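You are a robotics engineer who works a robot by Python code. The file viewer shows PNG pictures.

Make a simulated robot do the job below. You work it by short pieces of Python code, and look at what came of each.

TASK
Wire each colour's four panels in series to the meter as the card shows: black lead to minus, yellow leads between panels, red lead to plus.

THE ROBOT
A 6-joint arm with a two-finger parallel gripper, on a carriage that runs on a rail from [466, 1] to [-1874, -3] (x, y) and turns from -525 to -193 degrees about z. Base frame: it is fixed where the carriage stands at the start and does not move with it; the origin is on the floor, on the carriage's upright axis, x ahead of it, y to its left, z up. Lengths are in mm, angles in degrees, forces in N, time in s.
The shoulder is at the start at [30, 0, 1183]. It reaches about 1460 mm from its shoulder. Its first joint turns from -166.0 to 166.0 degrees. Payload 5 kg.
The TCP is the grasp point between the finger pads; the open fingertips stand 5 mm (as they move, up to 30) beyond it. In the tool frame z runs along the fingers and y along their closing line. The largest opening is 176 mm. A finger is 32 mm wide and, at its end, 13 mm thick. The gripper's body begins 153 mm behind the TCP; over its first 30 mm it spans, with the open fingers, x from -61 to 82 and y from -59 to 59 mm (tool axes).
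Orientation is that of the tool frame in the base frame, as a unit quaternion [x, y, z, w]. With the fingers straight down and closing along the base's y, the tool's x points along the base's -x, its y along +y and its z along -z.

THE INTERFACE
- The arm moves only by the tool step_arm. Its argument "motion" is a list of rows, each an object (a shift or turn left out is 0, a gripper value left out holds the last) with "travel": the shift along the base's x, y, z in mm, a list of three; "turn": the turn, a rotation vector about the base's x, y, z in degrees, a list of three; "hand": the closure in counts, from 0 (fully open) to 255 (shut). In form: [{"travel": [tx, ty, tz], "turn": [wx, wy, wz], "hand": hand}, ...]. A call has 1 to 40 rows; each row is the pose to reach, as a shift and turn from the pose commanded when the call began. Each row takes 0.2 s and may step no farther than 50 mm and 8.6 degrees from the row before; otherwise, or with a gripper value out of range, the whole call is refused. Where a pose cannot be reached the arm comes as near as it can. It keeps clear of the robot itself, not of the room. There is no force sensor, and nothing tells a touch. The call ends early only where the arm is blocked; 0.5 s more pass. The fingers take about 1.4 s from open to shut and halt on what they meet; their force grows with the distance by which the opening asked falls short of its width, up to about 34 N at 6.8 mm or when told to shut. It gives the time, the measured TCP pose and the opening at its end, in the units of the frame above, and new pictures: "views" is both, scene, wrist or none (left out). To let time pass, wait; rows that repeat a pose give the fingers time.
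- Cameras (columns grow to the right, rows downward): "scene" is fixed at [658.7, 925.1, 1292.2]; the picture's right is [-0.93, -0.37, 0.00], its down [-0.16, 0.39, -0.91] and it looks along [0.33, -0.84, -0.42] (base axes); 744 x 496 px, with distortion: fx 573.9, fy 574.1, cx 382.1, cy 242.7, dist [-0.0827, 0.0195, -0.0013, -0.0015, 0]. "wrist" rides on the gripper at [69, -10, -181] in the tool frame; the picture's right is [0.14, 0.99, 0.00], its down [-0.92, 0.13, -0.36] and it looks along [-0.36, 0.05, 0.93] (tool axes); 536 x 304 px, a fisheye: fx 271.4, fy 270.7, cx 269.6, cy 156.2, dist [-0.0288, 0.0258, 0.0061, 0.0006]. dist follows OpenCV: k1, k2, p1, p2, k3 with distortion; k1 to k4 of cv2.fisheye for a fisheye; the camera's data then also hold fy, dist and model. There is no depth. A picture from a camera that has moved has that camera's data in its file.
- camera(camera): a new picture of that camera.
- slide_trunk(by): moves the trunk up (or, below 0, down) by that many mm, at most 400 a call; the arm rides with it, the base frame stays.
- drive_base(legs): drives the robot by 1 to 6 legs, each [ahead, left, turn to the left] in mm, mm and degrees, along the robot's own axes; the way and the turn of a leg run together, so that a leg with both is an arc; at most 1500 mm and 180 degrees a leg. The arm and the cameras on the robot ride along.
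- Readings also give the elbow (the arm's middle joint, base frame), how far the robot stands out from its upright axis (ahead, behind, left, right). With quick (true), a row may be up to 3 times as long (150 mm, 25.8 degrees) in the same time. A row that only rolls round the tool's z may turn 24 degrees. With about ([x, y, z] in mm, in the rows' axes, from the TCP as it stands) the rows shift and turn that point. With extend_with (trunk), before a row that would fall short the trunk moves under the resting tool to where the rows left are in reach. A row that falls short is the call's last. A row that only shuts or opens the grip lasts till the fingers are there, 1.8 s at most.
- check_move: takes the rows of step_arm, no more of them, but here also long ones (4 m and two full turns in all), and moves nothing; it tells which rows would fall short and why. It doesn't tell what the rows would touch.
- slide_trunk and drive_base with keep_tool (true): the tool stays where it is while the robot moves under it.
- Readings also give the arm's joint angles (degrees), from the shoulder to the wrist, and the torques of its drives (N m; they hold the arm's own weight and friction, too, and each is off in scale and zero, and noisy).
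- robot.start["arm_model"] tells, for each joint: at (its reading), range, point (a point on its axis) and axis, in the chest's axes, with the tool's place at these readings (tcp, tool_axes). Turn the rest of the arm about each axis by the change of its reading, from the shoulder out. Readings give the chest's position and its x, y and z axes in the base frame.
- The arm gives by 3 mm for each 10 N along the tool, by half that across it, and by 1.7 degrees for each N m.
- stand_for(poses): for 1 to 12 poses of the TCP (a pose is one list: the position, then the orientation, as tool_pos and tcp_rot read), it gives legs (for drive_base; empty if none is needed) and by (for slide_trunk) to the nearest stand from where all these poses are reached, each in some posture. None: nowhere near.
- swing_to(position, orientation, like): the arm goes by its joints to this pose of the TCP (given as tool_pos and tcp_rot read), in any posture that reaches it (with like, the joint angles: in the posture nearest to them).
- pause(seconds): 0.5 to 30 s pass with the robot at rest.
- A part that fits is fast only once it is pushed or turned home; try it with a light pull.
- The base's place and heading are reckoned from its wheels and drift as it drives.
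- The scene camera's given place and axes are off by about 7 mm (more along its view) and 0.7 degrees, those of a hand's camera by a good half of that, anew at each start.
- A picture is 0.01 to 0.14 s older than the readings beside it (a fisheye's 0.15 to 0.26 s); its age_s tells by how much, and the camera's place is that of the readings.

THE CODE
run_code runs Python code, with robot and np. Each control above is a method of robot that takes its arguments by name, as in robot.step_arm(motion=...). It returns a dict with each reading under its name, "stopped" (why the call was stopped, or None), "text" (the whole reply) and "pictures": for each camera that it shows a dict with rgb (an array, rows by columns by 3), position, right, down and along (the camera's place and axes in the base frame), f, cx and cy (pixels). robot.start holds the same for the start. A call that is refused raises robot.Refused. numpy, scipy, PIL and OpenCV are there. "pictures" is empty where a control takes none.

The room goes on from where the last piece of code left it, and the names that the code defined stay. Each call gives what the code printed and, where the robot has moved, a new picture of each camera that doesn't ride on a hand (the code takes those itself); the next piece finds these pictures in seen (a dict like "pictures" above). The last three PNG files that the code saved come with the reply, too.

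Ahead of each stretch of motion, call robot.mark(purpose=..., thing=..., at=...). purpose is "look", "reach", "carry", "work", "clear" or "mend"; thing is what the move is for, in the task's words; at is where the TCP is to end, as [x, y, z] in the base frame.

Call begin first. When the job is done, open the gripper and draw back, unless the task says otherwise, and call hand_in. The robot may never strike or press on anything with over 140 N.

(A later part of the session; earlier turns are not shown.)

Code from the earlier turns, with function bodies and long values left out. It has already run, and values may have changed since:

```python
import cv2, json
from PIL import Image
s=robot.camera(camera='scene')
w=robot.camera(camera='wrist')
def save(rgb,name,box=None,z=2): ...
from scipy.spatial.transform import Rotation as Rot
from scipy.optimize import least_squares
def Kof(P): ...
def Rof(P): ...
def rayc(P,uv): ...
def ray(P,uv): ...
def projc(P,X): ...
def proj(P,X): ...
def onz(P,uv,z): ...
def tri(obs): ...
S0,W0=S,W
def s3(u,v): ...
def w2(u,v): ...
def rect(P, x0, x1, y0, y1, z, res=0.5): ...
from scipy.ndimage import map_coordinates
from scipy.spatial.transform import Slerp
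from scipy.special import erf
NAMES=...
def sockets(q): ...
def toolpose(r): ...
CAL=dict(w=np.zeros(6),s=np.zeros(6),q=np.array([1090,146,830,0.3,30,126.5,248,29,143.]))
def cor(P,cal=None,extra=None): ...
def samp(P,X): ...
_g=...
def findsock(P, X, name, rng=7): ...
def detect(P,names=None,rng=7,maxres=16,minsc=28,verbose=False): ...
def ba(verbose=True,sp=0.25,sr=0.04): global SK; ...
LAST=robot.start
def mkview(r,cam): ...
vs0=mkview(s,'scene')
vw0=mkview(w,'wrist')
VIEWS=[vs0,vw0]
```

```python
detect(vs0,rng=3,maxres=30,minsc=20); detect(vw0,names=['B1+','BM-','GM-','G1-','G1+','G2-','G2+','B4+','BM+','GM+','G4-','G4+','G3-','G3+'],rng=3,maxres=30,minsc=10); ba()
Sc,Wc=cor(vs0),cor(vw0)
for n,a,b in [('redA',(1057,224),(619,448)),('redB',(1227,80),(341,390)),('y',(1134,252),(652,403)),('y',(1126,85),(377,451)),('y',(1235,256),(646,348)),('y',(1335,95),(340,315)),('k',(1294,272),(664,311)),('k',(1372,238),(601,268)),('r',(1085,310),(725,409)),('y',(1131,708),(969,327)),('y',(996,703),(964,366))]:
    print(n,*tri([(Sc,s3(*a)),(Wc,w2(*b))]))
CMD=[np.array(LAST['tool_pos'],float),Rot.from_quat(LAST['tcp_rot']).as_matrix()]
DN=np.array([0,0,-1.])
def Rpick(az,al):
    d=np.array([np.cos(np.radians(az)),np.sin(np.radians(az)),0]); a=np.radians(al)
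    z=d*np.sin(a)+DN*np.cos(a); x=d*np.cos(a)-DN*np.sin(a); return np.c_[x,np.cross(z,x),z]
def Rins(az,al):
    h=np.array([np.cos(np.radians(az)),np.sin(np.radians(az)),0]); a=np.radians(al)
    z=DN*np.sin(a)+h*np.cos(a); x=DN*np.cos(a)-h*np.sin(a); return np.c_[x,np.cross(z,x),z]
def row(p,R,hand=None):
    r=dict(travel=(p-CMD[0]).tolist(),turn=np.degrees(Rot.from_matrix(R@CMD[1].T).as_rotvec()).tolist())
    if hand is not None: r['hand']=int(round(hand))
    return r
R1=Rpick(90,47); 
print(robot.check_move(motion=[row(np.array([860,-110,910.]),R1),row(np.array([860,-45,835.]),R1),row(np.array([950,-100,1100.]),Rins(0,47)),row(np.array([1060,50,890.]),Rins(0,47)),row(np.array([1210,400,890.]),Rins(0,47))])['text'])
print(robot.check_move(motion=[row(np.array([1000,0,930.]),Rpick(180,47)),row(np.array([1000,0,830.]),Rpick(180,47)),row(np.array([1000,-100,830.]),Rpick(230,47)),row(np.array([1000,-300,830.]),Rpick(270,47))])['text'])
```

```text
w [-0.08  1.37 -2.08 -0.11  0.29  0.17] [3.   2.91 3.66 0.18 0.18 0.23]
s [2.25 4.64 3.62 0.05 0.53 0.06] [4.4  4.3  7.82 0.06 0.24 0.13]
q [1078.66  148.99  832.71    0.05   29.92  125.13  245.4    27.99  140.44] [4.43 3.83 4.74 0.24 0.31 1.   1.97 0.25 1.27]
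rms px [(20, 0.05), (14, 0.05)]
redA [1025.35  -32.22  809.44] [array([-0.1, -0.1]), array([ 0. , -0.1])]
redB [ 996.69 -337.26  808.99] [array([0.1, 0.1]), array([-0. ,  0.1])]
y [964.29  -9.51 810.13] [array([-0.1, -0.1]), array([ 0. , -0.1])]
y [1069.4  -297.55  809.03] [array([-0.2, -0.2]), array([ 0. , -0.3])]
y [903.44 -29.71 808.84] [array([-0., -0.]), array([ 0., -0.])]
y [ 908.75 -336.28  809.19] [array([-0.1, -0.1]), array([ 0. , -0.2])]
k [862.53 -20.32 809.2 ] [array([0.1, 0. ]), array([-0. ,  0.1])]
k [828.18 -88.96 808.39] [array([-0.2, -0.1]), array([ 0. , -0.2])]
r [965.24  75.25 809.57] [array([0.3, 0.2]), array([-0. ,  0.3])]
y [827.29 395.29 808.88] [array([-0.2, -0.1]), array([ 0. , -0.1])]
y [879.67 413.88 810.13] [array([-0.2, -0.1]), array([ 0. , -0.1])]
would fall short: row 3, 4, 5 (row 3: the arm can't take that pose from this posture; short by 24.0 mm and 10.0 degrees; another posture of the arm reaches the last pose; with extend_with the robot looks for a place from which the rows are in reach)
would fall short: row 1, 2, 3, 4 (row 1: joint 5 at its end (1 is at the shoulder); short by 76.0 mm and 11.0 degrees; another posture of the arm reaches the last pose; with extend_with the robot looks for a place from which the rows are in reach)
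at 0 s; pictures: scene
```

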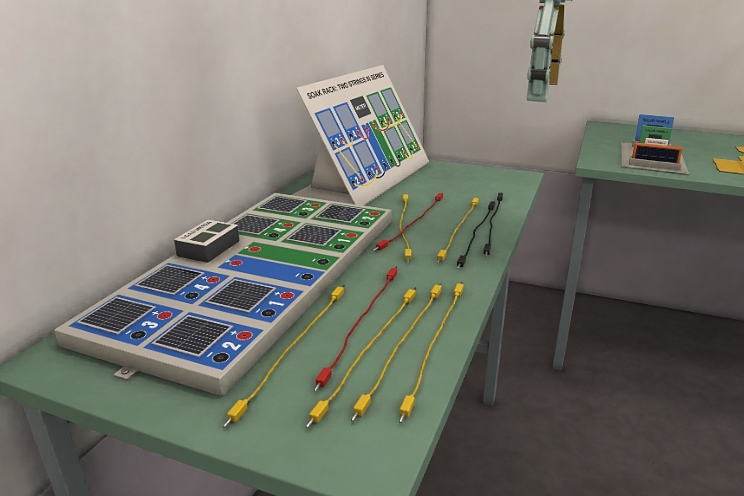

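```python
AM=robot.start['arm_model']; JI=[0,1,3,4,5,6]
AT=np.array(AM['at'])[JI]; PT=np.array(AM['point'])[JI]; AX=np.array(AM['axis'])[JI]; AX/=np.linalg.norm(AX,axis=1)[:,None]; RG=np.array(AM['range'])[JI]
def rv(a,t):
    K=np.array([[0,-a[2],a[1]],[a[2],0,-a[0]],[-a[1],a[0],0]]); return np.eye(3)+np.sin(t)*K+(1-np.cos(t))*K@K
def fk(q,chest):
    R=np.eye(3);t=np.zeros(3);ax=[];pt=[]
    for i in range(6):
        ax.append(R@AX[i]);pt.append(R@PT[i]+t)
        Ri=rv(AX[i],np.radians(q[i]-AT[i])); t=t+R@(PT[i]-Ri@PT[i]); R=R@Ri
    p=R@np.array(AM['tcp'])+t; J=np.array([np.r_[np.cross(a,p-c),a*300] for a,c in zip(ax,pt)]).T
    return p+chest,R@np.array(AM['tool_axes']).T,J
L1=np.hypot(370.0,535.8);L2=np.hypot(380.4,280.4);A1=np.degrees(np.arctan2(535.8,370.));A2=np.degrees(np.arctan2(-280.4,380.4))
def ik(p,R,chest,br=1):
    wc=p-R[:,2]*333-chest-[30,0,0]; az=np.degrees(np.arctan2(wc[1],wc[0])); D=np.hypot(*wc[:2]); d=np.linalg.norm(wc)
    if d>L1+L2-1: return None
    a1=np.degrees(np.arctan2(wc[2],D)+np.arccos((L1**2+d*d-L2**2)/(2*L1*d)))
    a2=np.degrees(np.arctan2(wc[2]-L1*np.sin(np.radians(a1)),D-L1*np.cos(np.radians(a1))))
    q=np.array([-az,AT[1]+A1-a1,AT[2]+(a1-a2)-(A1-A2),0,0,0]); _,R0,_=fk(q,chest)
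    e=Rot.from_matrix(R0.T@R).as_euler('ZYZ',degrees=True)
    if br<0: e=np.array([e[0]+180,-e[1],e[2]+180])
    q[3:]=(e+180)%360-180; return q
ch0=np.array([0.7,-0.4,1182.7])
print(ik(CMD[0],CMD[1],ch0)); q=ik(np.array([900,100,850.]),Rpick(90,47),ch0); print(q,fk(q,ch0)[0],np.abs(fk(q,ch0)[1]-Rpick(90,47)).max())
def tp(tip,R): return np.array(tip,float)-R[:,2]*22
for bx,bz in [(0,0),(120,-100),(200,-100),(200,0)]:
    ch=ch0+[bx,0,bz]; print('--- base',bx,bz)
    for n,p,R in [('pk90',(828,-90,810),Rpick(90,47)),('pk90',(828,400,810),Rpick(90,47)),('pk270',(840,100,810),Rpick(270,47)),('pk235',(960,-130,810),Rpick(235,47)),('pk180',(950,200,810),Rpick(180,47)),('pk270',(1160,0,840),Rpick(270,47)),('pk90',(1160,400,840),Rpick(90,47)),
       ('inF',(1079,50,860),Rins(-30,47)),('inF',(1079,50,860),Rins(30,47)),('inF',(1079,420,860),Rins(-10,47)),('inF',(1079,420,860),Rins(45,47)),('inF',(1079,-125,860),Rins(-40,47)),('inF',(1079,-125,860),Rins(20,47)),('inB',(1220,50,860),Rins(-30,47)),('inB',(1220,420,860),Rins(-10,47)),('inB',(1220,-125,860),Rins(20,47))]:
        print(n,p,ik(tp(p,R),R,ch))
```

```text
[ 12.12  30.56 101.18   0.    48.26 -12.13]
[ 9.35 61.63 86.27 57.32 59.03 37.69] [900.05  99.97 849.99] 0.0001156249334565509
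--- base 0 0
pk90 (828, -90, 810) [23.65 62.88 87.48 48.52 63.41 30.43]
pk90 (828, 400, 810) [-10.01  60.04  97.07  78.39  47.33  31.38]
pk270 (840, 100, 810) [-23.98  63.69  84.9  -47.65  64.7  -31.77]
pk235 (960, -130, 810) [ -4.41  80.85  38.24 -34.52  94.24 -42.61]
pk180 (950, 200, 810) None
pk270 (1160, 0, 840) None
pk90 (1160, 400, 840) None
inF (1079, 50, 860) [-11.55  57.24  91.07 -96.34  27.07 130.06]
inF (1079, 50, 860) [   4.82   56.48   93.36  106.71   23.99 -135.15]
inF (1079, 420, 860) [-29.73  61.86  77.84 -80.5   26.22 110.73]
inF (1079, 420, 860) [ -15.86   60.5    81.63   93.68   19.44 -116.08]
inF (1079, -125, 860) [ -2.06  57.64  89.87 -94.31  27.27 128.27]
inF (1079, -125, 860) [  14.18   56.74   92.57  106.31   23.53 -134.11]
inB (1220, 50, 860) [ -9.93  66.56  65.24 -65.83  28.67  94.38]
inB (1220, 420, 860) [-25.94  72.95  48.95 -50.58  31.2   74.07]
inB (1220, -125, 860) [ 12.17  65.67  67.58  69.33  22.84 -92.44]
--- base 120 -100
pk90 (828, -90, 810) [ 27.28  50.3  105.55  48.02  60.97  24.57]
pk90 (828, 400, 810) [-11.74  47.52 115.25  85.23  45.94  23.79]
pk270 (840, 100, 810) [-27.58  51.   103.3  -47.18  62.11 -25.77]
pk235 (960, -130, 810) [ -4.96  61.89  72.49 -34.49  81.86 -33.6 ]
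pk180 (950, 200, 810) [-10.72  73.78  42.6    8.31 109.92  10.2 ]
pk270 (1160, 0, 840) [-14.45  67.54  53.92 -46.29  78.44 -57.47]
pk90 (1160, 400, 840) [-7.94 65.09 59.95 55.37 61.68 67.07]
inF (1079, 50, 860) [ -13.42   44.1   108.79 -102.94   28.75  139.37]
inF (1079, 50, 860) [   5.62   43.31  111.1   114.88   25.97 -144.93]
inF (1079, 420, 860) [-33.84  48.95  95.34 -86.68  28.23 121.31]
inF (1079, 420, 860) [ -18.22   47.07  100.41  111.39   19.27 -132.8 ]
inF (1079, -125, 860) [  -2.39   44.32  108.13 -103.28   28.19  138.72]
inF (1079, -125, 860) [  16.49   43.72  109.89  112.28   26.   -142.92]
inB (1220, 50, 860) [-11.28  51.76  87.95 -79.68  27.21 111.13]
inB (1220, 420, 860) [-29.1   57.02  74.61 -65.61  28.18  93.51]
inB (1220, -125, 860) [  13.84   51.15   89.53   86.23   22.38 -112.05]
--- base 200 -100
pk90 (828, -90, 810) [ 30.31  47.53 115.23  48.7   57.18  17.72]
pk90 (828, 400, 810) [-13.26  45.15 125.42  94.33  45.55  12.89]
pk270 (840, 100, 810) [-30.58  48.1  113.1  -47.75  58.28 -19.03]
pk235 (960, -130, 810) [ -5.4   56.49  87.06 -35.3   74.51 -28.  ]
pk180 (950, 200, 810) [-11.57  64.97  64.53   8.49  96.83   8.96]
pk270 (1160, 0, 840) [-15.63  60.31  71.95 -47.86  71.76 -48.61]
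pk90 (1160, 400, 840) [-8.61 58.4  76.86 60.92 55.83 57.24]
inF (1079, 50, 860) [ -15.03   40.67  119.25 -112.69   31.53  152.33]
inF (1079, 50, 860) [   6.31   39.93  121.68  125.76   29.85 -157.97]
inF (1079, 420, 860) [-37.17  45.41 105.03 -94.87  30.13 133.9 ]
inF (1079, 420, 860) [ -20.21   43.28  111.18  130.39   22.06 -151.22]
inF (1079, -125, 860) [  -2.68   40.76  118.94 -115.12   30.7   152.6 ]
inF (1079, -125, 860) [  18.47   40.4   120.12  121.46   29.83 -155.37]
inB (1220, 50, 860) [-12.4   47.13 100.24 -93.72  27.44 127.93]
inB (1220, 420, 860) [-31.63  52.1   87.06 -78.47  27.54 110.07]
inB (1220, -125, 860) [  15.23   46.66  101.53  102.61   23.78 -131.06]
--- base 200 0
pk90 (828, -90, 810) [ 30.31  56.14 113.68  52.54  52.7   11.05]
pk90 (828, 400, 810) [-13.26  54.71 123.77 101.87  46.67   2.03]
pk270 (840, 100, 810) [-30.58  56.55 111.56 -51.3   53.79 -12.7 ]
pk235 (960, -130, 810) [ -5.4   63.5   85.52 -36.33  70.08 -24.64]
pk180 (950, 200, 810) [-11.57  71.41  62.67   8.44  92.3    8.29]
pk270 (1160, 0, 840) [-15.63  66.65  70.88 -49.3   68.27 -44.41]
pk90 (1160, 400, 840) [-8.61 64.87 75.84 64.36 53.33 51.3 ]
inF (1079, 50, 860) [ -15.03   49.39  118.99 -123.96   35.56  165.82]
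inF (1079, 50, 860) [   6.31   48.9   121.42  136.03   35.58 -170.15]
inF (1079, 420, 860) [ -37.17   52.96  104.79 -106.94   31.52  147.93]
inF (1079, 420, 860) [ -20.21   51.28  110.93  142.01   27.69 -164.  ]
inF (1079, -125, 860) [  -2.68   49.45  118.68 -126.37   35.04  165.96]
inF (1079, -125, 860) [  18.47   49.2   119.86  132.26   34.99 -168.13]
inB (1220, 50, 860) [ -12.4    54.38   99.99 -106.7    28.69  142.61]
inB (1220, 420, 860) [-31.63  58.68  86.82 -90.76  26.94 123.87]
inB (1220, -125, 860) [  15.23   53.99  101.28  116.97   26.2  -146.88]
at 0 s; pictures: none, as the robot has not moved
```

```python
def upd(r):
    global LAST; LAST=r
    print('t',r['time_s'],'pos',r['tool_pos'],'w',r['grip_width'],'q',[r['joint angles'][i] for i in JI],'stop',r['stopped'])
def look(cam='wrist'): return mkview(robot.camera(camera=cam),cam)
robot.mark(purpose='reach',thing='black lead',at=[894,-158,1006])
r=robot.drive_base(legs=[[130,0,0]]); upd(r); print(r['text'])
vw1=look()
r=robot.slide_trunk(by=-100); upd(r); print(r['text'])
vw2=look(); vs2=look('scene')
for v in (vw1,vw2): print((v['position']-v['tp'])@v['tR'])
save(vw1['rgb'],'a.png',None,2.5); save(vw2['rgb'],'b.png',None,2.5)
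```

```text
t 1.5 pos [893.3, -157.9, 1106.1] w 176.0 q [12.1, 30.7, 101.2, 0.0, 48.2, -12.1] stop None
time_s: 1.5
tool_pos: [893.3, -157.9, 1106.1]
tcp_rot: [0.0, 1.0, 0.0, -0.001]
grip_width: 176.0
joint angles: [12.1, 30.7, 0.0, 101.2, 0.0, 48.2, -12.1]
joint torques: [-0.37, -73.99, -2.79, -20.22, 0.25, -0.04, 0.04]
elbow: [523.2, -79.0, 1718.6]
trunk travel left (down, up): [-150.0, 200.0]
robot x, y, heading: [130.7, -2.9, -0.0]
stands out: [828.0, 2234.0, 341.0, 277.0]
chest position: [131.0, -0.2, 1182.5]
chest axes: [[1.0, 0.0, -0.0001], [0.0, 1.0, 0.0], [0.0001, 0.0, 1.0]]
t 3.3 pos [893.7, -157.4, 1005.6] w 175.8 q [12.1, 30.6, 101.2, 0.0, 48.2, -12.1] stop None
time_s: 3.3
tool_pos: [893.7, -157.4, 1005.6]
tcp_rot: [0.0, 1.0, 0.0, 0.001]
grip_width: 175.8
joint angles: [12.1, 30.6, 0.0, 101.2, 0.0, 48.2, -12.1]
joint torques: [-1.02, -71.26, -1.73, -21.12, 0.38, 0.01, 0.05]
elbow: [522.6, -77.6, 1617.7]
trunk travel left (down, up): [-50.0, 300.0]
robot x, y, heading: [130.5, 0.7, -0.1]
stands out: [828.0, 2234.0, 341.0, 277.0]
chest position: [130.1, 0.2, 1081.6]
chest axes: [[1.0, 0.0, 0.0], [0.0, 1.0, 0.0], [0.0, 0.0, 1.0]]
[  68.46   -9.4  -180.86]
[  67.74   -9.6  -181.44]
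at 3 s; pictures: scene, a.png, b.png
```

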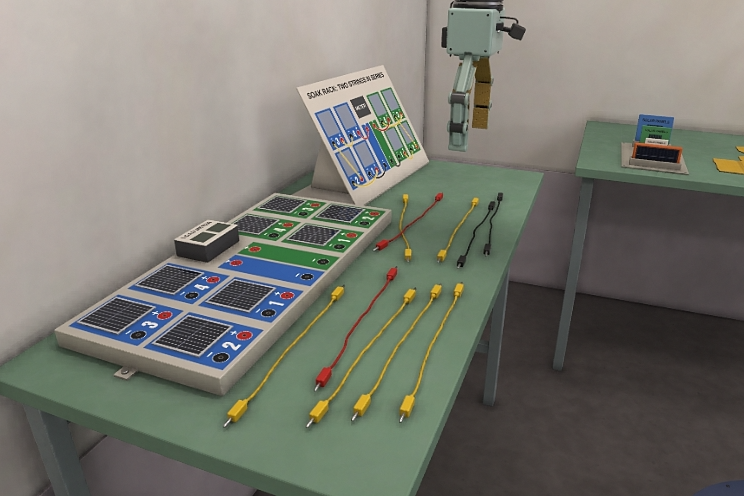

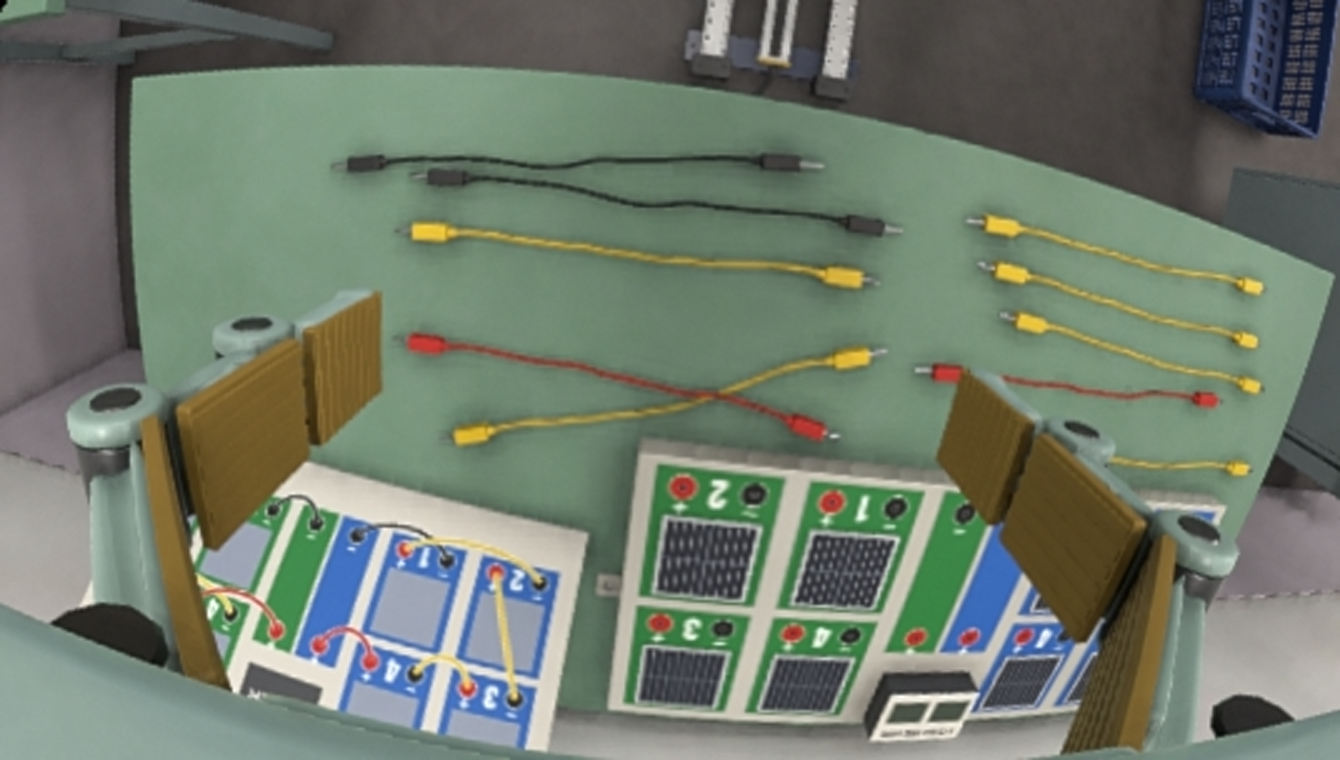

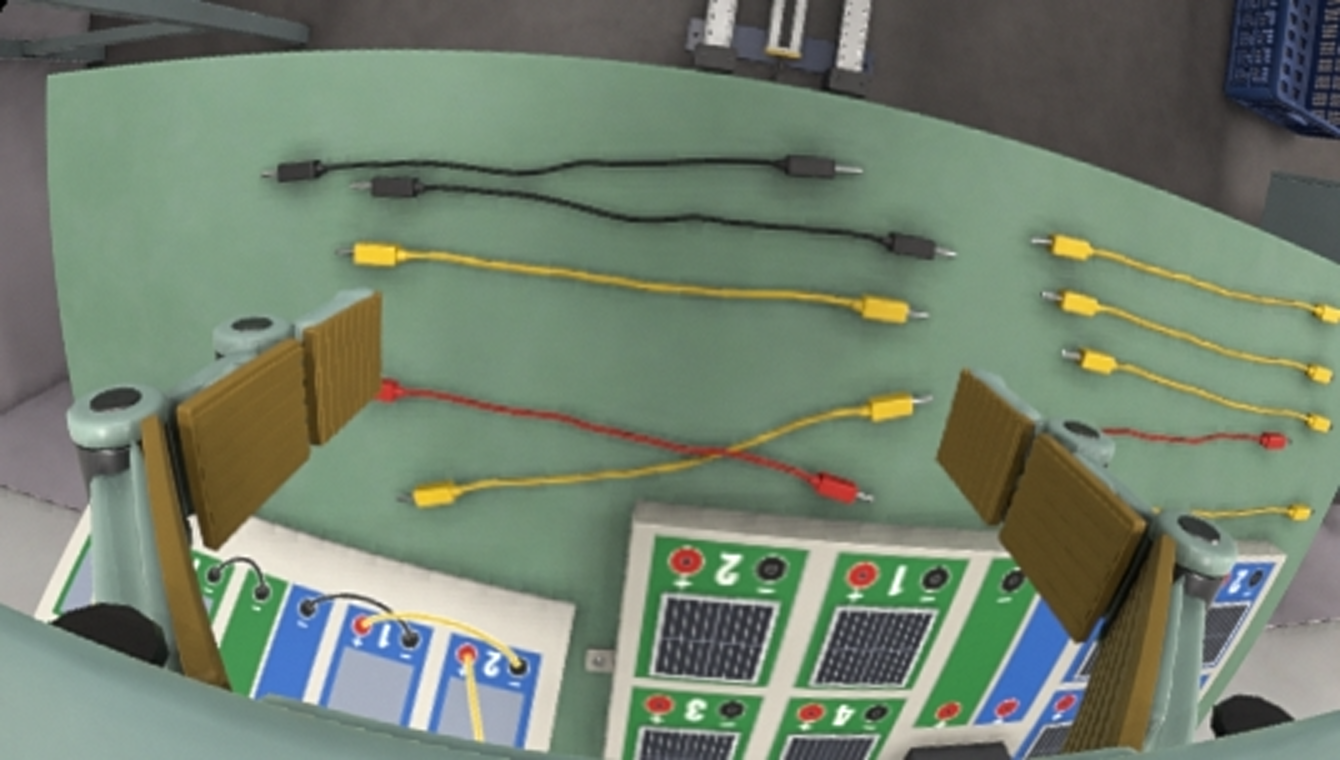

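```python
G=['G2+','G2-','G1+','G1-','G3+','G3-','G4+','G4-','GM+','BM+','B4+']
detect(vw1,names=G+['GM-'],rng=5,maxres=30,minsc=10); detect(vw2,names=G,rng=5,maxres=30,minsc=10); detect(vs2,rng=3,maxres=30,minsc=20)
VIEWS=[vs0,vw0,vw1,vw2]; ba(sp=.4,sr=.06)
for v in VIEWS[1:]: print(v['ex'], np.degrees(Rot.from_matrix(v['tR'].T@Rof(v)).as_rotvec()))
print(np.mean([vs2['obs'][n]-vs0['obs'][n] for n in vs0['obs']],0))
# ---------- plug shape fit ----------
from scipy.spatial import ConvexHull
PL=dict(L=32.,W=14.,H=14.,pin=18.,pr=2.1)
def cov_poly(px,poly,sg):
    e=np.roll(poly,-1,0)-poly; n=np.c_[e[:,1],-e[:,0]]; n/=np.maximum(np.linalg.norm(n,axis=1),1e-9)[:,None]
    if np.sum(n[0]*(poly.mean(0)-poly[0]))>0: n=-n
    d=px@n.T-np.sum(n*poly,1); return np.prod(.5-.5*erf(d/(sg*1.414)),1)
def cov_seg(px,a,b,r,sg):
    e=b-a; L=np.linalg.norm(e)+1e-9; e=e/L; t=(px-a)@e; d=(px-a)@np.array([-e[1],e[0]]); k=sg*1.414
    return .5*(erf((d+r)/k)-erf((d-r)/k))*.5*(erf((t+r*.5)/k)-erf((t-L-r*.3)/k))
FACES=[([4,5,7,6],(1,0,0)),([0,1,3,2],(-1,0,0)),([2,3,7,6],(0,1,0)),([0,1,5,4],(0,-1,0)),([1,3,7,5],(0,0,1)),([0,2,6,4],(0,0,-1))]
def boxpts(c,R,D): return c+np.array([(a*D['L']/2,b*D['W']/2,e*D['H']/2) for a in(-1,1) for b in(-1,1) for e in(-1,1)])@R.T
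def plug_basis(Q,px,c,R,D,sg,vis):
    B=boxpts(c,R,D); uv=proj(Q,B); sil=cov_poly(px,uv[ConvexHull(uv).vertices],sg)
    fs=np.array([cov_poly(px,uv[FACES[i][0]],sg) for i in vis])+1e-6; fs=fs/fs.sum(0)*sil
    a=R[:,0]; k=Q['f']/np.linalg.norm(c-Q['position']); e=proj(Q,[c+a*D['L']/2,c+a*(D['L']/2+D['pin']),c-a*D['L']/2,c-a*(D['L']/2+7),c-a*(D['L']/2+22)])
    pin=cov_seg(px,e[0],e[1],D['pr']*k,sg); sr=np.maximum(cov_seg(px,e[2],e[3],3.8*k,sg),cov_seg(px,e[3],e[4],2*k,sg))
    if 0 in vis: fs=fs*(1-pin)
    else: pin=pin*(1-sil)
    if 1 in vis: fs=fs*(1-sr)
    else: sr=sr*(1-sil)
    bg=1-fs.sum(0)-pin-sr; m=px-px.mean(0); sh=cov_poly(px,uv[ConvexHull(uv).vertices],5*k)
    return np.c_[fs.T,pin,sr,bg,bg*m[:,0],bg*m[:,1],bg*sh]
def Raz(az,pitch=0,roll=0): return Rot.from_euler('ZYX',[az,pitch,roll],degrees=True).as_matrix()
def patch(Q,c,R,D,mar=5):
    a=R[:,0]; k=Q['f']/np.linalg.norm(c-Q['position'])
    uv=proj(Q,np.r_[boxpts(c,R,D),[c+a*(D['L']/2+D['pin']+1)]]); h,w=Q['rgb'].shape[:2]
    m=np.zeros((h,w),np.uint8); cv2.fillConvexPoly(m,cv2.convexHull(np.round(uv).astype(np.int32)),1)
    n=int(max(2,mar*k)); m=cv2.dilate(m,cv2.getStructuringElement(cv2.MORPH_ELLIPSE,(2*n+1,2*n+1)))
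    if 'mask' in Q: m=m*Q['mask']
    yy,xx=np.nonzero(m); vis=[i for i,(f,n_) in enumerate(FACES) if (Q['position']-boxpts(c,R,D)[f].mean(0))@(R@n_)>0.05*np.linalg.norm(c-Q['position'])]
    return np.c_[xx,yy].astype(float),Q['rgb'][yy,xx].astype(float),vis
def presid(Q,pt,c,R,D,sg=0.7):
    px,I,vis=pt; A=plug_basis(Q,px,c,R,D,sg,vis); co=np.linalg.solve(A.T@A+1e-4*np.eye(A.shape[1]),A.T@I); return (A@co-I).ravel()
def numjac(f,st): return lambda p:np.stack([(f(p+d)-f(p-d))/(2*d.sum()) for d in np.diag(st)],1)
def fitplug(Qs,c,az,freez=False,dims=False,it=2):
    p=np.r_[c,az,PL['L'],PL['W'],PL['H'],PL['pin']].astype(float); idx=[0,1,3]+([2] if freez else [])+([4,5,6,7] if dims else [])
    def un(v):
        q=p.copy(); q[idx]=v; return q[:3],Raz(q[3]),dict(PL,L=q[4],W=q[5],H=q[6],pin=q[7])
    for _ in range(it):
        pts=[patch(Q,*un(p[idx])) for Q in Qs]
        f=lambda v:np.concatenate([presid(Q,pt,*un(v)) for Q,pt in zip(Qs,pts)])
        r=least_squares(f,p[idx],jac=numjac(f,np.full(len(idx),.1)),loss='soft_l1',f_scale=12,max_nfev=25); p[idx]=r.x
    return p,float(np.sqrt(np.mean(r.fun**2)))
def overlay(Q,c,R,name=None,half=30,z=10,D=None,pts=()):
    D=D or PL; u=np.round(proj(Q,c)[0]).astype(int); x0,y0=u-half
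    im=cv2.copyMakeBorder(Q['rgb'],200,200,200,200,0)[y0+200:y0+200+2*half,x0+200:x0+200+2*half]; im=cv2.resize(im,None,fx=z,fy=z,interpolation=cv2.INTER_CUBIC)
    T=lambda X:[tuple(int(t) for t in np.round((p-[x0,y0]+.5)*z-.5)) for p in proj(Q,X)]
    b=T(boxpts(c,R,D))
    for f,n in FACES:
        if (Q['position']-boxpts(c,R,D)[f].mean(0))@(R@n)>0:
            for i in range(4): cv2.line(im,b[f[i]],b[f[(i+1)%4]],(0,255,255),1)
    e=T([c+R[:,0]*D['L']/2,c+R[:,0]*(D['L']/2+D['pin'])]); cv2.line(im,e[0],e[1],(255,0,255),1)
    for X in pts: cv2.drawMarker(im,T(X)[0],(0,255,0),cv2.MARKER_CROSS,10,1)
    if name: Image.fromarray(im).save(name)
    return im
def cv(v): return cor(v,extra=v.get('ex'))
Qs=[cv(v) for v in VIEWS]; ims=[]
for a,b,az in [((1235,256),(646,348),90),((1134,252),(652,403),112),((1335,95),(340,315),-88),((1294,272),(664,311),92),((1372,238),(601,268),98),((1131,708),(969,327),92)]:
    X,_=tri([(Qs[0],s3(*a)),(Qs[1],w2(*b))]); p,e=fitplug(Qs,X,az,True,True); print(X,p,e)
    ims.append(np.vstack([overlay(Q,p[:3],Raz(p[3]),half=22,z=6,D=dict(L=p[4],W=p[5],H=p[6],pin=p[7])) for Q in (Qs[0],Qs[2],Qs[3])]))
Image.fromarray(np.hstack(ims)).save('a.png')
```

```text
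w [-0.52  1.68 -2.07 -0.13  0.43  0.04] [2.9  2.91 3.63 0.14 0.13 0.19]
s [ 2.74  5.87 -0.04  0.07  0.43 -0.01] [4.05 3.84 5.39 0.06 0.2  0.11]
q [1079.09  151.64  832.46    0.2    30.03  125.49  245.98   28.03  140.64] [3.35 3.26 3.96 0.2  0.21 0.6  1.18 0.15 0.74]
rms px [(20, 0.05), (14, 0.05), (12, 0.07), (11, 0.05)]
[ 0.14  0.13 -0.04 -0.02  0.03 -0.01] [-17.51 -15.29  81.13]
[ 0.02 -0.09  0.01  0.02 -0.   -0.02] [-17.55 -15.28  81.08]
[-0.16 -0.01  0.01 -0.01 -0.02  0.03] [-17.38 -15.17  81.06]
[0. 0.]
[903.99 -28.14 808.46] [903.92 -28.1  808.16  91.39  27.9   11.65   9.56  17.04] 8.999520579111868
[964.9   -7.69 809.77] [965.21  -8.5  808.73 108.93  28.08  11.91   8.08  16.09] 9.710483844655071
[ 909.93 -334.97  809.12] [ 909.75 -335.18  807.76  -88.81   27.98   11.8     9.46   14.61] 8.645867560310082
[862.98 -18.87 808.81] [863.26 -18.71 807.76  91.9   27.17  11.96  10.19  17.08] 8.342811398207328
[828.73 -87.79 808.02] [829.12 -88.15 807.57  96.98  27.06  11.8    9.61  17.5 ] 7.9824141862733216
[826.51 398.05 808.69] [826.34 397.46 807.83  92.28  28.23  11.71   9.75  13.53] 12.494787818624758
at 3 s; pictures: a.png
```

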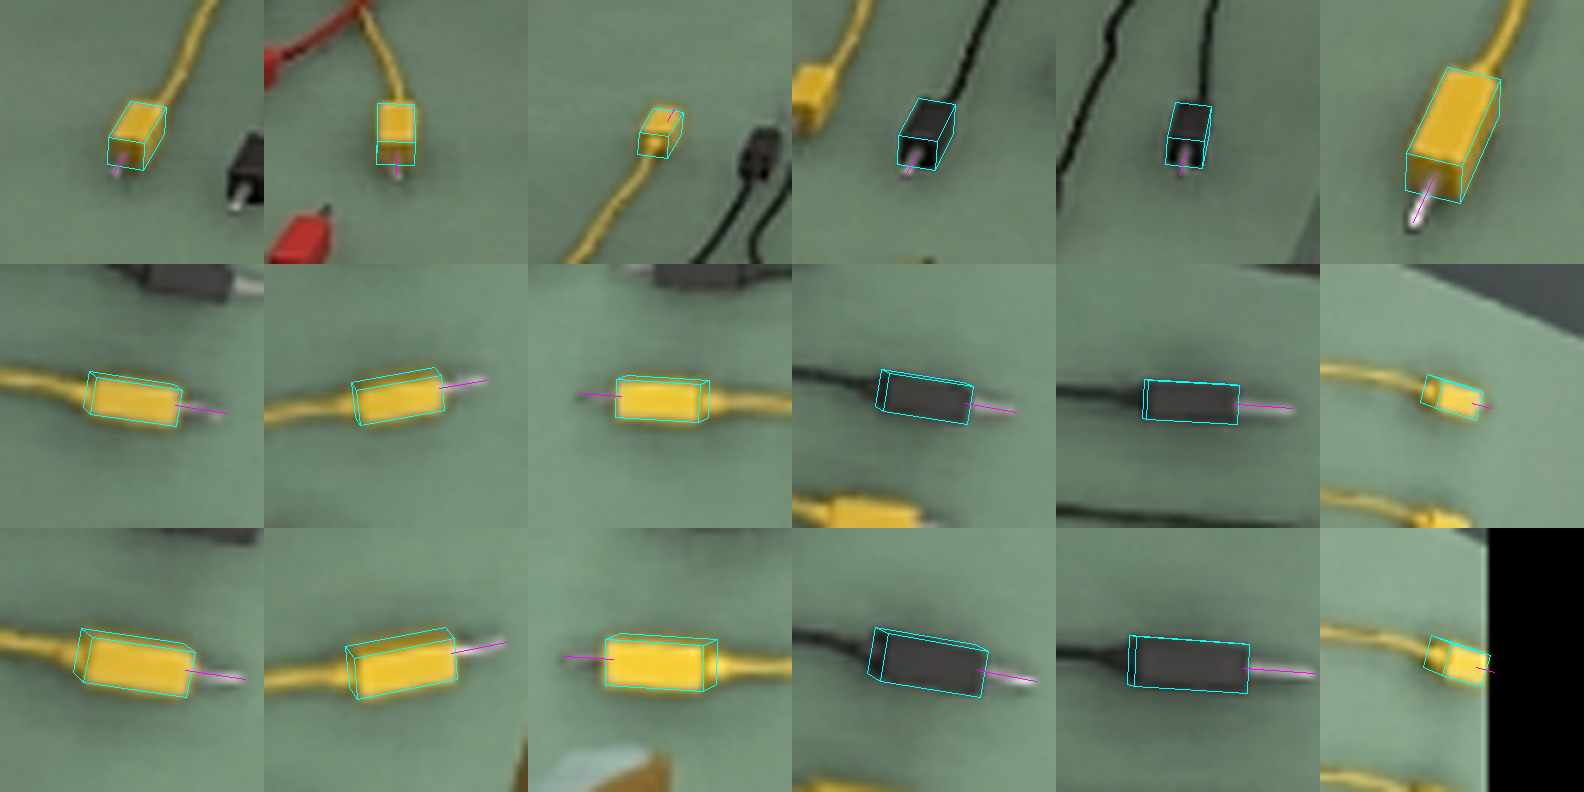

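```python
from scipy.special import comb
PL.update(L=28.,W=12.,H=11.,pin=17.5)
CMD=[np.array([893.6,-157.7,1005.9]),Rot.from_quat([0,1,0,0]).as_matrix()]
AL=50.; APEX=np.array([-16,0,28.])
def ss(t): t=np.clip(t,0,1); return t*t*(3-2*t)
def ease(t,a=.25):
    v=1/(1-a); t=np.clip(t,0,1); return np.where(t<a,v*t*t/(2*a),np.where(t>1-a,1-v*(1-t)**2/(2*a),v*(t-a/2)))
def path(ctrl,R1=None,win=(0,1),vmax=38,wmax=7.6,start=None,nmin=2,Rmid=None):
    p0,R0=start or CMD; R1=R0 if R1 is None else R1
    C=np.array([p0]+[np.array(c,float) for c in ctrl]); n=len(C)-1; u=np.linspace(0,1,400)
    Pp=sum(comb(n,i)*(u**i*(1-u)**(n-i))[:,None]*C[i] for i in range(n+1))
    f=ease((u-win[0])/(win[1]-win[0]),.2)
    if Rmid is None: Rs=Slerp([0,1],Rot.from_matrix([R0,R1]))(f)
    else:
        A=Slerp([0,1],Rot.from_matrix([R0,Rmid]))(f); B=Slerp([0,1],Rot.from_matrix([Rmid,R1]))(f); Rs=A*Rot.from_rotvec((A.inv()*B).as_rotvec()*f[:,None])
    ds=np.maximum(np.linalg.norm(np.diff(Pp,axis=0),axis=1)/vmax,np.degrees((Rs[1:]*Rs[:-1].inv()).magnitude())/wmax)+1e-9
    s=np.r_[0,np.cumsum(ds)]; N=max(nmin,int(np.ceil(s[-1]+2))); a=min(.5,2/N)
    uu=np.interp(ease(np.arange(1,N+1)/N,a)*s[-1],s,u); Sl=Slerp(u,Rs)
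    return [(np.array([np.interp(x,u,Pp[:,k]) for k in range(3)]),Sl(x).as_matrix()) for x in uu]
def jcheck(poses,show=False):
    ch=np.array(LAST['chest position']); Q=[np.array(LAST['joint angles'])[JI]]+[ik(p,R,ch) for p,R in poses]
    assert all(q is not None for q in Q),'out of reach'
    Q=np.array(Q); ok=(Q>RG[:,0]+2).all() and (Q<RG[:,1]-2).all() and np.abs(np.diff(Q,axis=0)).max()<30 and Q[:,4].min()>9
    if show or not ok: print('rows',len(poses),'min',Q.min(0),'max',Q.max(0),'step',np.abs(np.diff(Q,axis=0)).max(0))
    return ok
LOG=[]
def run(poses,hand=None,check=True,quiet=False):
    global LAST
    if check: assert jcheck(poses),'joint check'
    hands=hand if isinstance(hand,(list,np.ndarray)) else [hand]*len(poses)
    for k in range(0,len(poses),40):
        P=poses[k:k+40]; rows=[row(p,R,h) for (p,R),h in zip(P,hands[k:k+40])]
        r=robot.step_arm(motion=rows); CMD[0],CMD[1]=P[-1][0].copy(),P[-1][1].copy(); LAST=r
        p,R=toolpose(r); e=p-CMD[0]; er=np.degrees(Rot.from_matrix(R@CMD[1].T).as_rotvec())
        LOG.append((CMD[0].copy(),CMD[1].copy(),r))
        if not quiet: print('t',r['time_s'],'pos',r['tool_pos'],'err',e,er,'w',r['grip_width'],'stop',r['stopped'])
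        if r['stopped']: print(r['text']); raise RuntimeError('stopped')
    return r
def grasp_pose(c,az,ztab,clear=1.5,back=9.,al=None):
    R=Rpick(az,al or AL); d=Raz(az)[:,0]; ap=np.array([c[0],c[1],ztab+clear])-d*back; return ap-R@APEX,R
ZT=802.3; c=np.array([863.3,-18.7,808]); az=91.9
g,R=grasp_pose(c,az,ZT); pre=g+np.array([0,0,40])-Raz(az)[:,0]*15
P=path([pre+[5,-30,60],pre],R,win=(0,.9)); print(g,pre,jcheck(P,True))
robot.mark(purpose='reach',thing='black lead plug',at=g.tolist())
r=run(P,208); print(r['text'])
vw3=look(); vs3=look('scene')
save(vw3['rgb'],'a.png',None,2.5); save(vs3['rgb'],'b.png',(400,110,580,290),6)
```

```text
rows 16 min [ 11.76  30.6   95.54   0.    47.95 -12.1 ] max [ 23.7   48.2  103.49  49.4   67.94  28.63] step [1.12 1.55 1.82 4.31 3.24 3.58]
[863.97 -38.85 834.05] [864.47 -53.85 874.05] True
t 7.0 pos [863.9, -53.4, 874.5] err [-0.57  0.45  0.45] [ 0.23  0.2  -0.02] w 32.6 stop None
time_s: 7.0
tool_pos: [863.9, -53.4, 874.5]
tcp_rot: [0.63, 0.65, 0.294, -0.306]
grip_width: 32.6
joint angles: [23.4, 48.3, 0.0, 103.5, 49.6, 65.8, 27.9]
joint torques: [-1.6, -82.44, -2.0, -11.16, 1.24, 2.42, 0.03]
elbow: [633.2, -204.6, 1476.5]
joints allow a turn about the tool's z of: [140.0, -200.0]
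trunk travel left (down, up): [-50.0, 300.0]
robot x, y, heading: [130.5, 0.6, -0.1]
stands out: [807.0, 2234.0, 341.0, 372.0]
chest position: [130.0, 0.2, 1081.6]
chest axes: [[1.0, 0.0, 0.0001], [0.0, 1.0, -0.0001], [-0.0001, 0.0001, 1.0]]
at 7 s; pictures: scene, a.png, b.png
```

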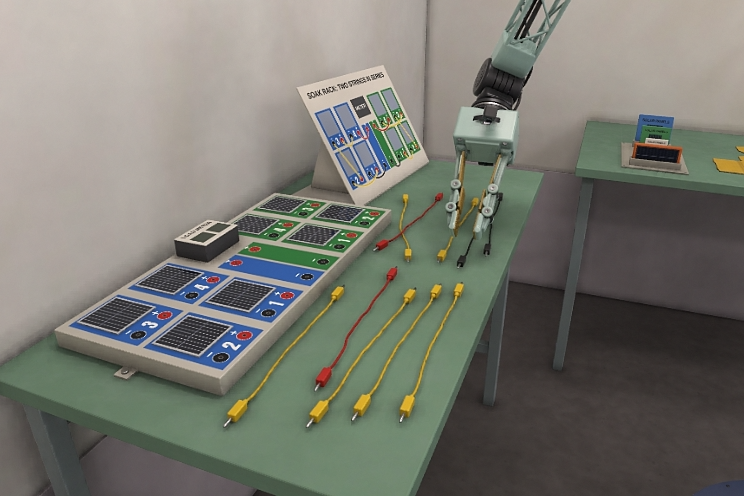

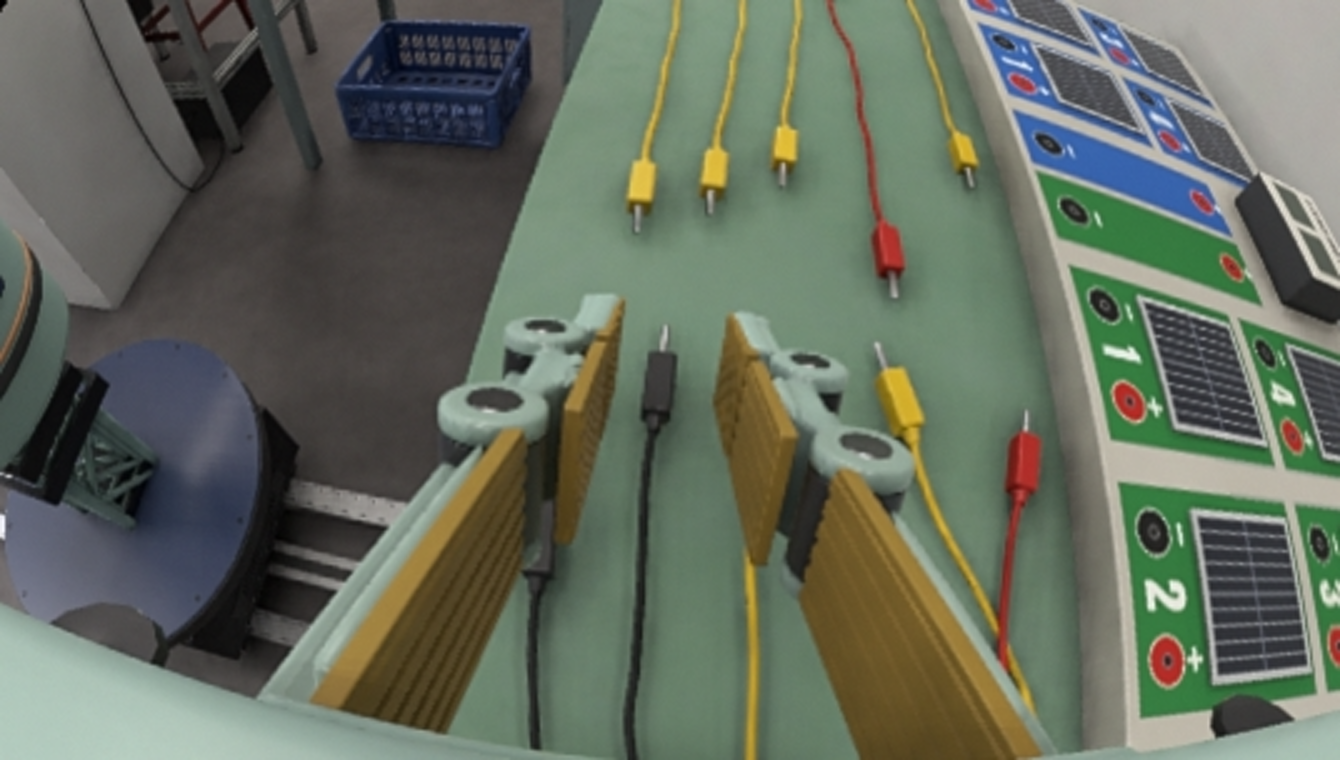

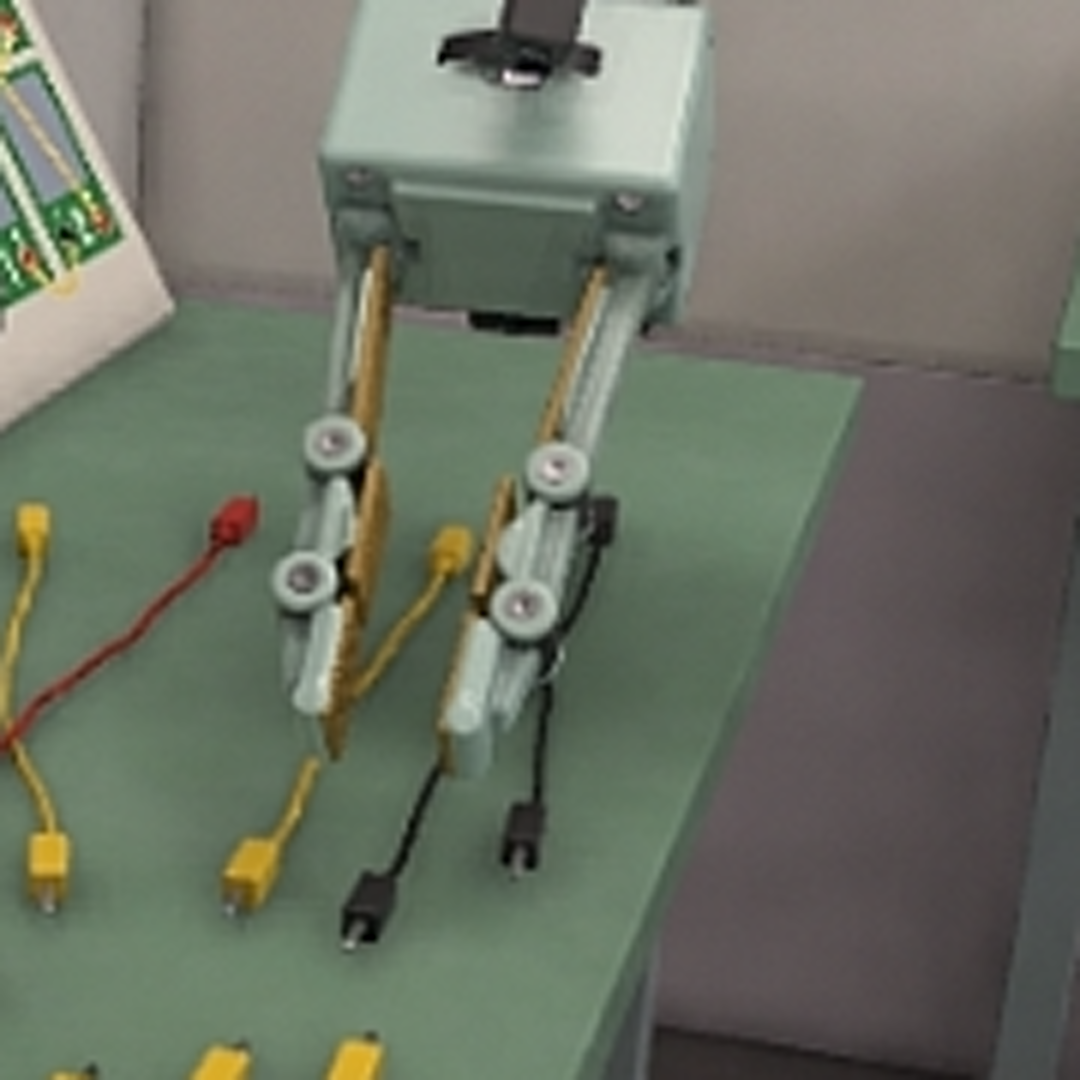

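```python
detect(vw3,rng=4,maxres=30,minsc=10,verbose=True)
VIEWS=[vs0,vw0,vw1,vw2,vw3]; ba(sp=.3,sr=.04)
for v in VIEWS[1:]: print(v['ex'])
print((vw3['position']-vw3['tp'])@vw3['tR'],np.degrees(Rot.from_matrix(vw3['tR'].T@Rof(vw3)).as_rotvec()))
def zoom(v,box,z,pts=(),name=None,Q=None,grid=True):
    Q=Q or cv(v); im=cv2.resize(v['rgb'][box[1]:box[3],box[0]:box[2]],None,fx=z,fy=z,interpolation=cv2.INTER_CUBIC)
    for X in pts:
        p=(proj(Q,X)[0]-box[:2]+.5)*z-.5; cv2.drawMarker(im,(int(p[0]),int(p[1])),(0,255,255),cv2.MARKER_CROSS,9,1)
    if grid:
        for u in range((box[0]//10+1)*10,box[2],10): x=int((u-box[0]+.5)*z); cv2.line(im,(x,0),(x,8),(255,255,255),1); cv2.putText(im,str(u),(x-12,20),0,.4,(255,255,255),1)
        for u in range((box[1]//10+1)*10,box[3],10): y=int((u-box[1]+.5)*z); cv2.line(im,(0,y),(8,y),(255,255,255),1); cv2.putText(im,str(u),(10,y+4),0,.4,(255,255,255),1)
    if name: Image.fromarray(im).save(name)
    return im
T=lambda v,X: v['tp']+np.atleast_2d(X)@v['tR'].T
pts=T(vw3,[(a,b*16.3,28) for a in(-16,16) for b in(-1,1)])
zoom(vw3,(215,105,325,195),13,pts,'a.png'); zoom(vs3,(435,195,505,250),20,pts,'b.png')
im=[zoom(vs2,(435,85,505,160),10),zoom(vs0,(510,35,580,110),10)]; Image.fromarray(np.hstack(im)).save('c.png')
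```

```text
B1- [400.96  16.48] [-1.78  1.5 ] 7.8 36 True
B1+ [408.62  32.84] [-1.51  1.34] 7.1 78 True
BM- [418.96  56.96] [-1.14  1.53] 5.5 56 True
GM- [429.19  83.89] [-0.93  1.37] 8.5 42 True
G1- [441.31 121.55] [-0.71  1.46] 10.0 47 True
G1+ [451.26 160.11] [-0.52  1.25] 7.7 104 True
G2- [460.97 212.41] [-0.31  1.22] 8.0 54 True
G2+ [466.52 263.91] [-0.14  1.03] 7.8 112 True
B3- [439.14   9.34] [-1.65  2.65] 7.2 11 True
B3+ [447.39  21.88] [-1.48  2.33] 5.0 33 True
B4- [457.72  38.57] [-1.12  2.8 ] 5.7 22 True
B4+ [467.58  55.86] [-0.94  2.46] 5.3 55 True
BM+ [480.35  80.46] [-0.6   2.26] 7.1 71 True
GM+ [492.29 106.52] [-0.33  2.03] 5.9 61 True
G4- [505.72 140.83] [-0.18  2.12] 8.2 33 True
G4+ [516.49 174.09] [-0.02  1.74] 5.9 74 True
G3- [527.45 217.02] [0.3  1.57] 10.2 39 True
w [ 0.    1.81 -1.93 -0.1   0.47  0.06] [1.25 0.58 3.14 0.06 0.06 0.12]
s [ 3.68  5.25  2.05  0.07  0.42 -0.03] [3.22 2.95 3.08 0.05 0.16 0.08]
q [1078.02  151.58  833.54    0.23   29.98  125.17  245.33   27.97  140.21] [1.51 1.59 2.85 0.14 0.15 0.35 0.68 0.09 0.45]
rms px [(20, 0.05), (14, 0.06), (12, 0.08), (11, 0.05), (17, 0.06)]
[ 0.12  0.16 -0.06 -0.03  0.02 -0.03]
[ 0.   -0.16  0.03  0.03 -0.   -0.03]
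[-0.15  0.   -0.05 -0.01 -0.01  0.  ]
[0.03 0.01 0.07 0.   0.   0.07]
[  68.3    -9.17 -179.74] [-17.54 -15.12  81.05]
at 7 s; pictures: a.png, b.png, c.png
```

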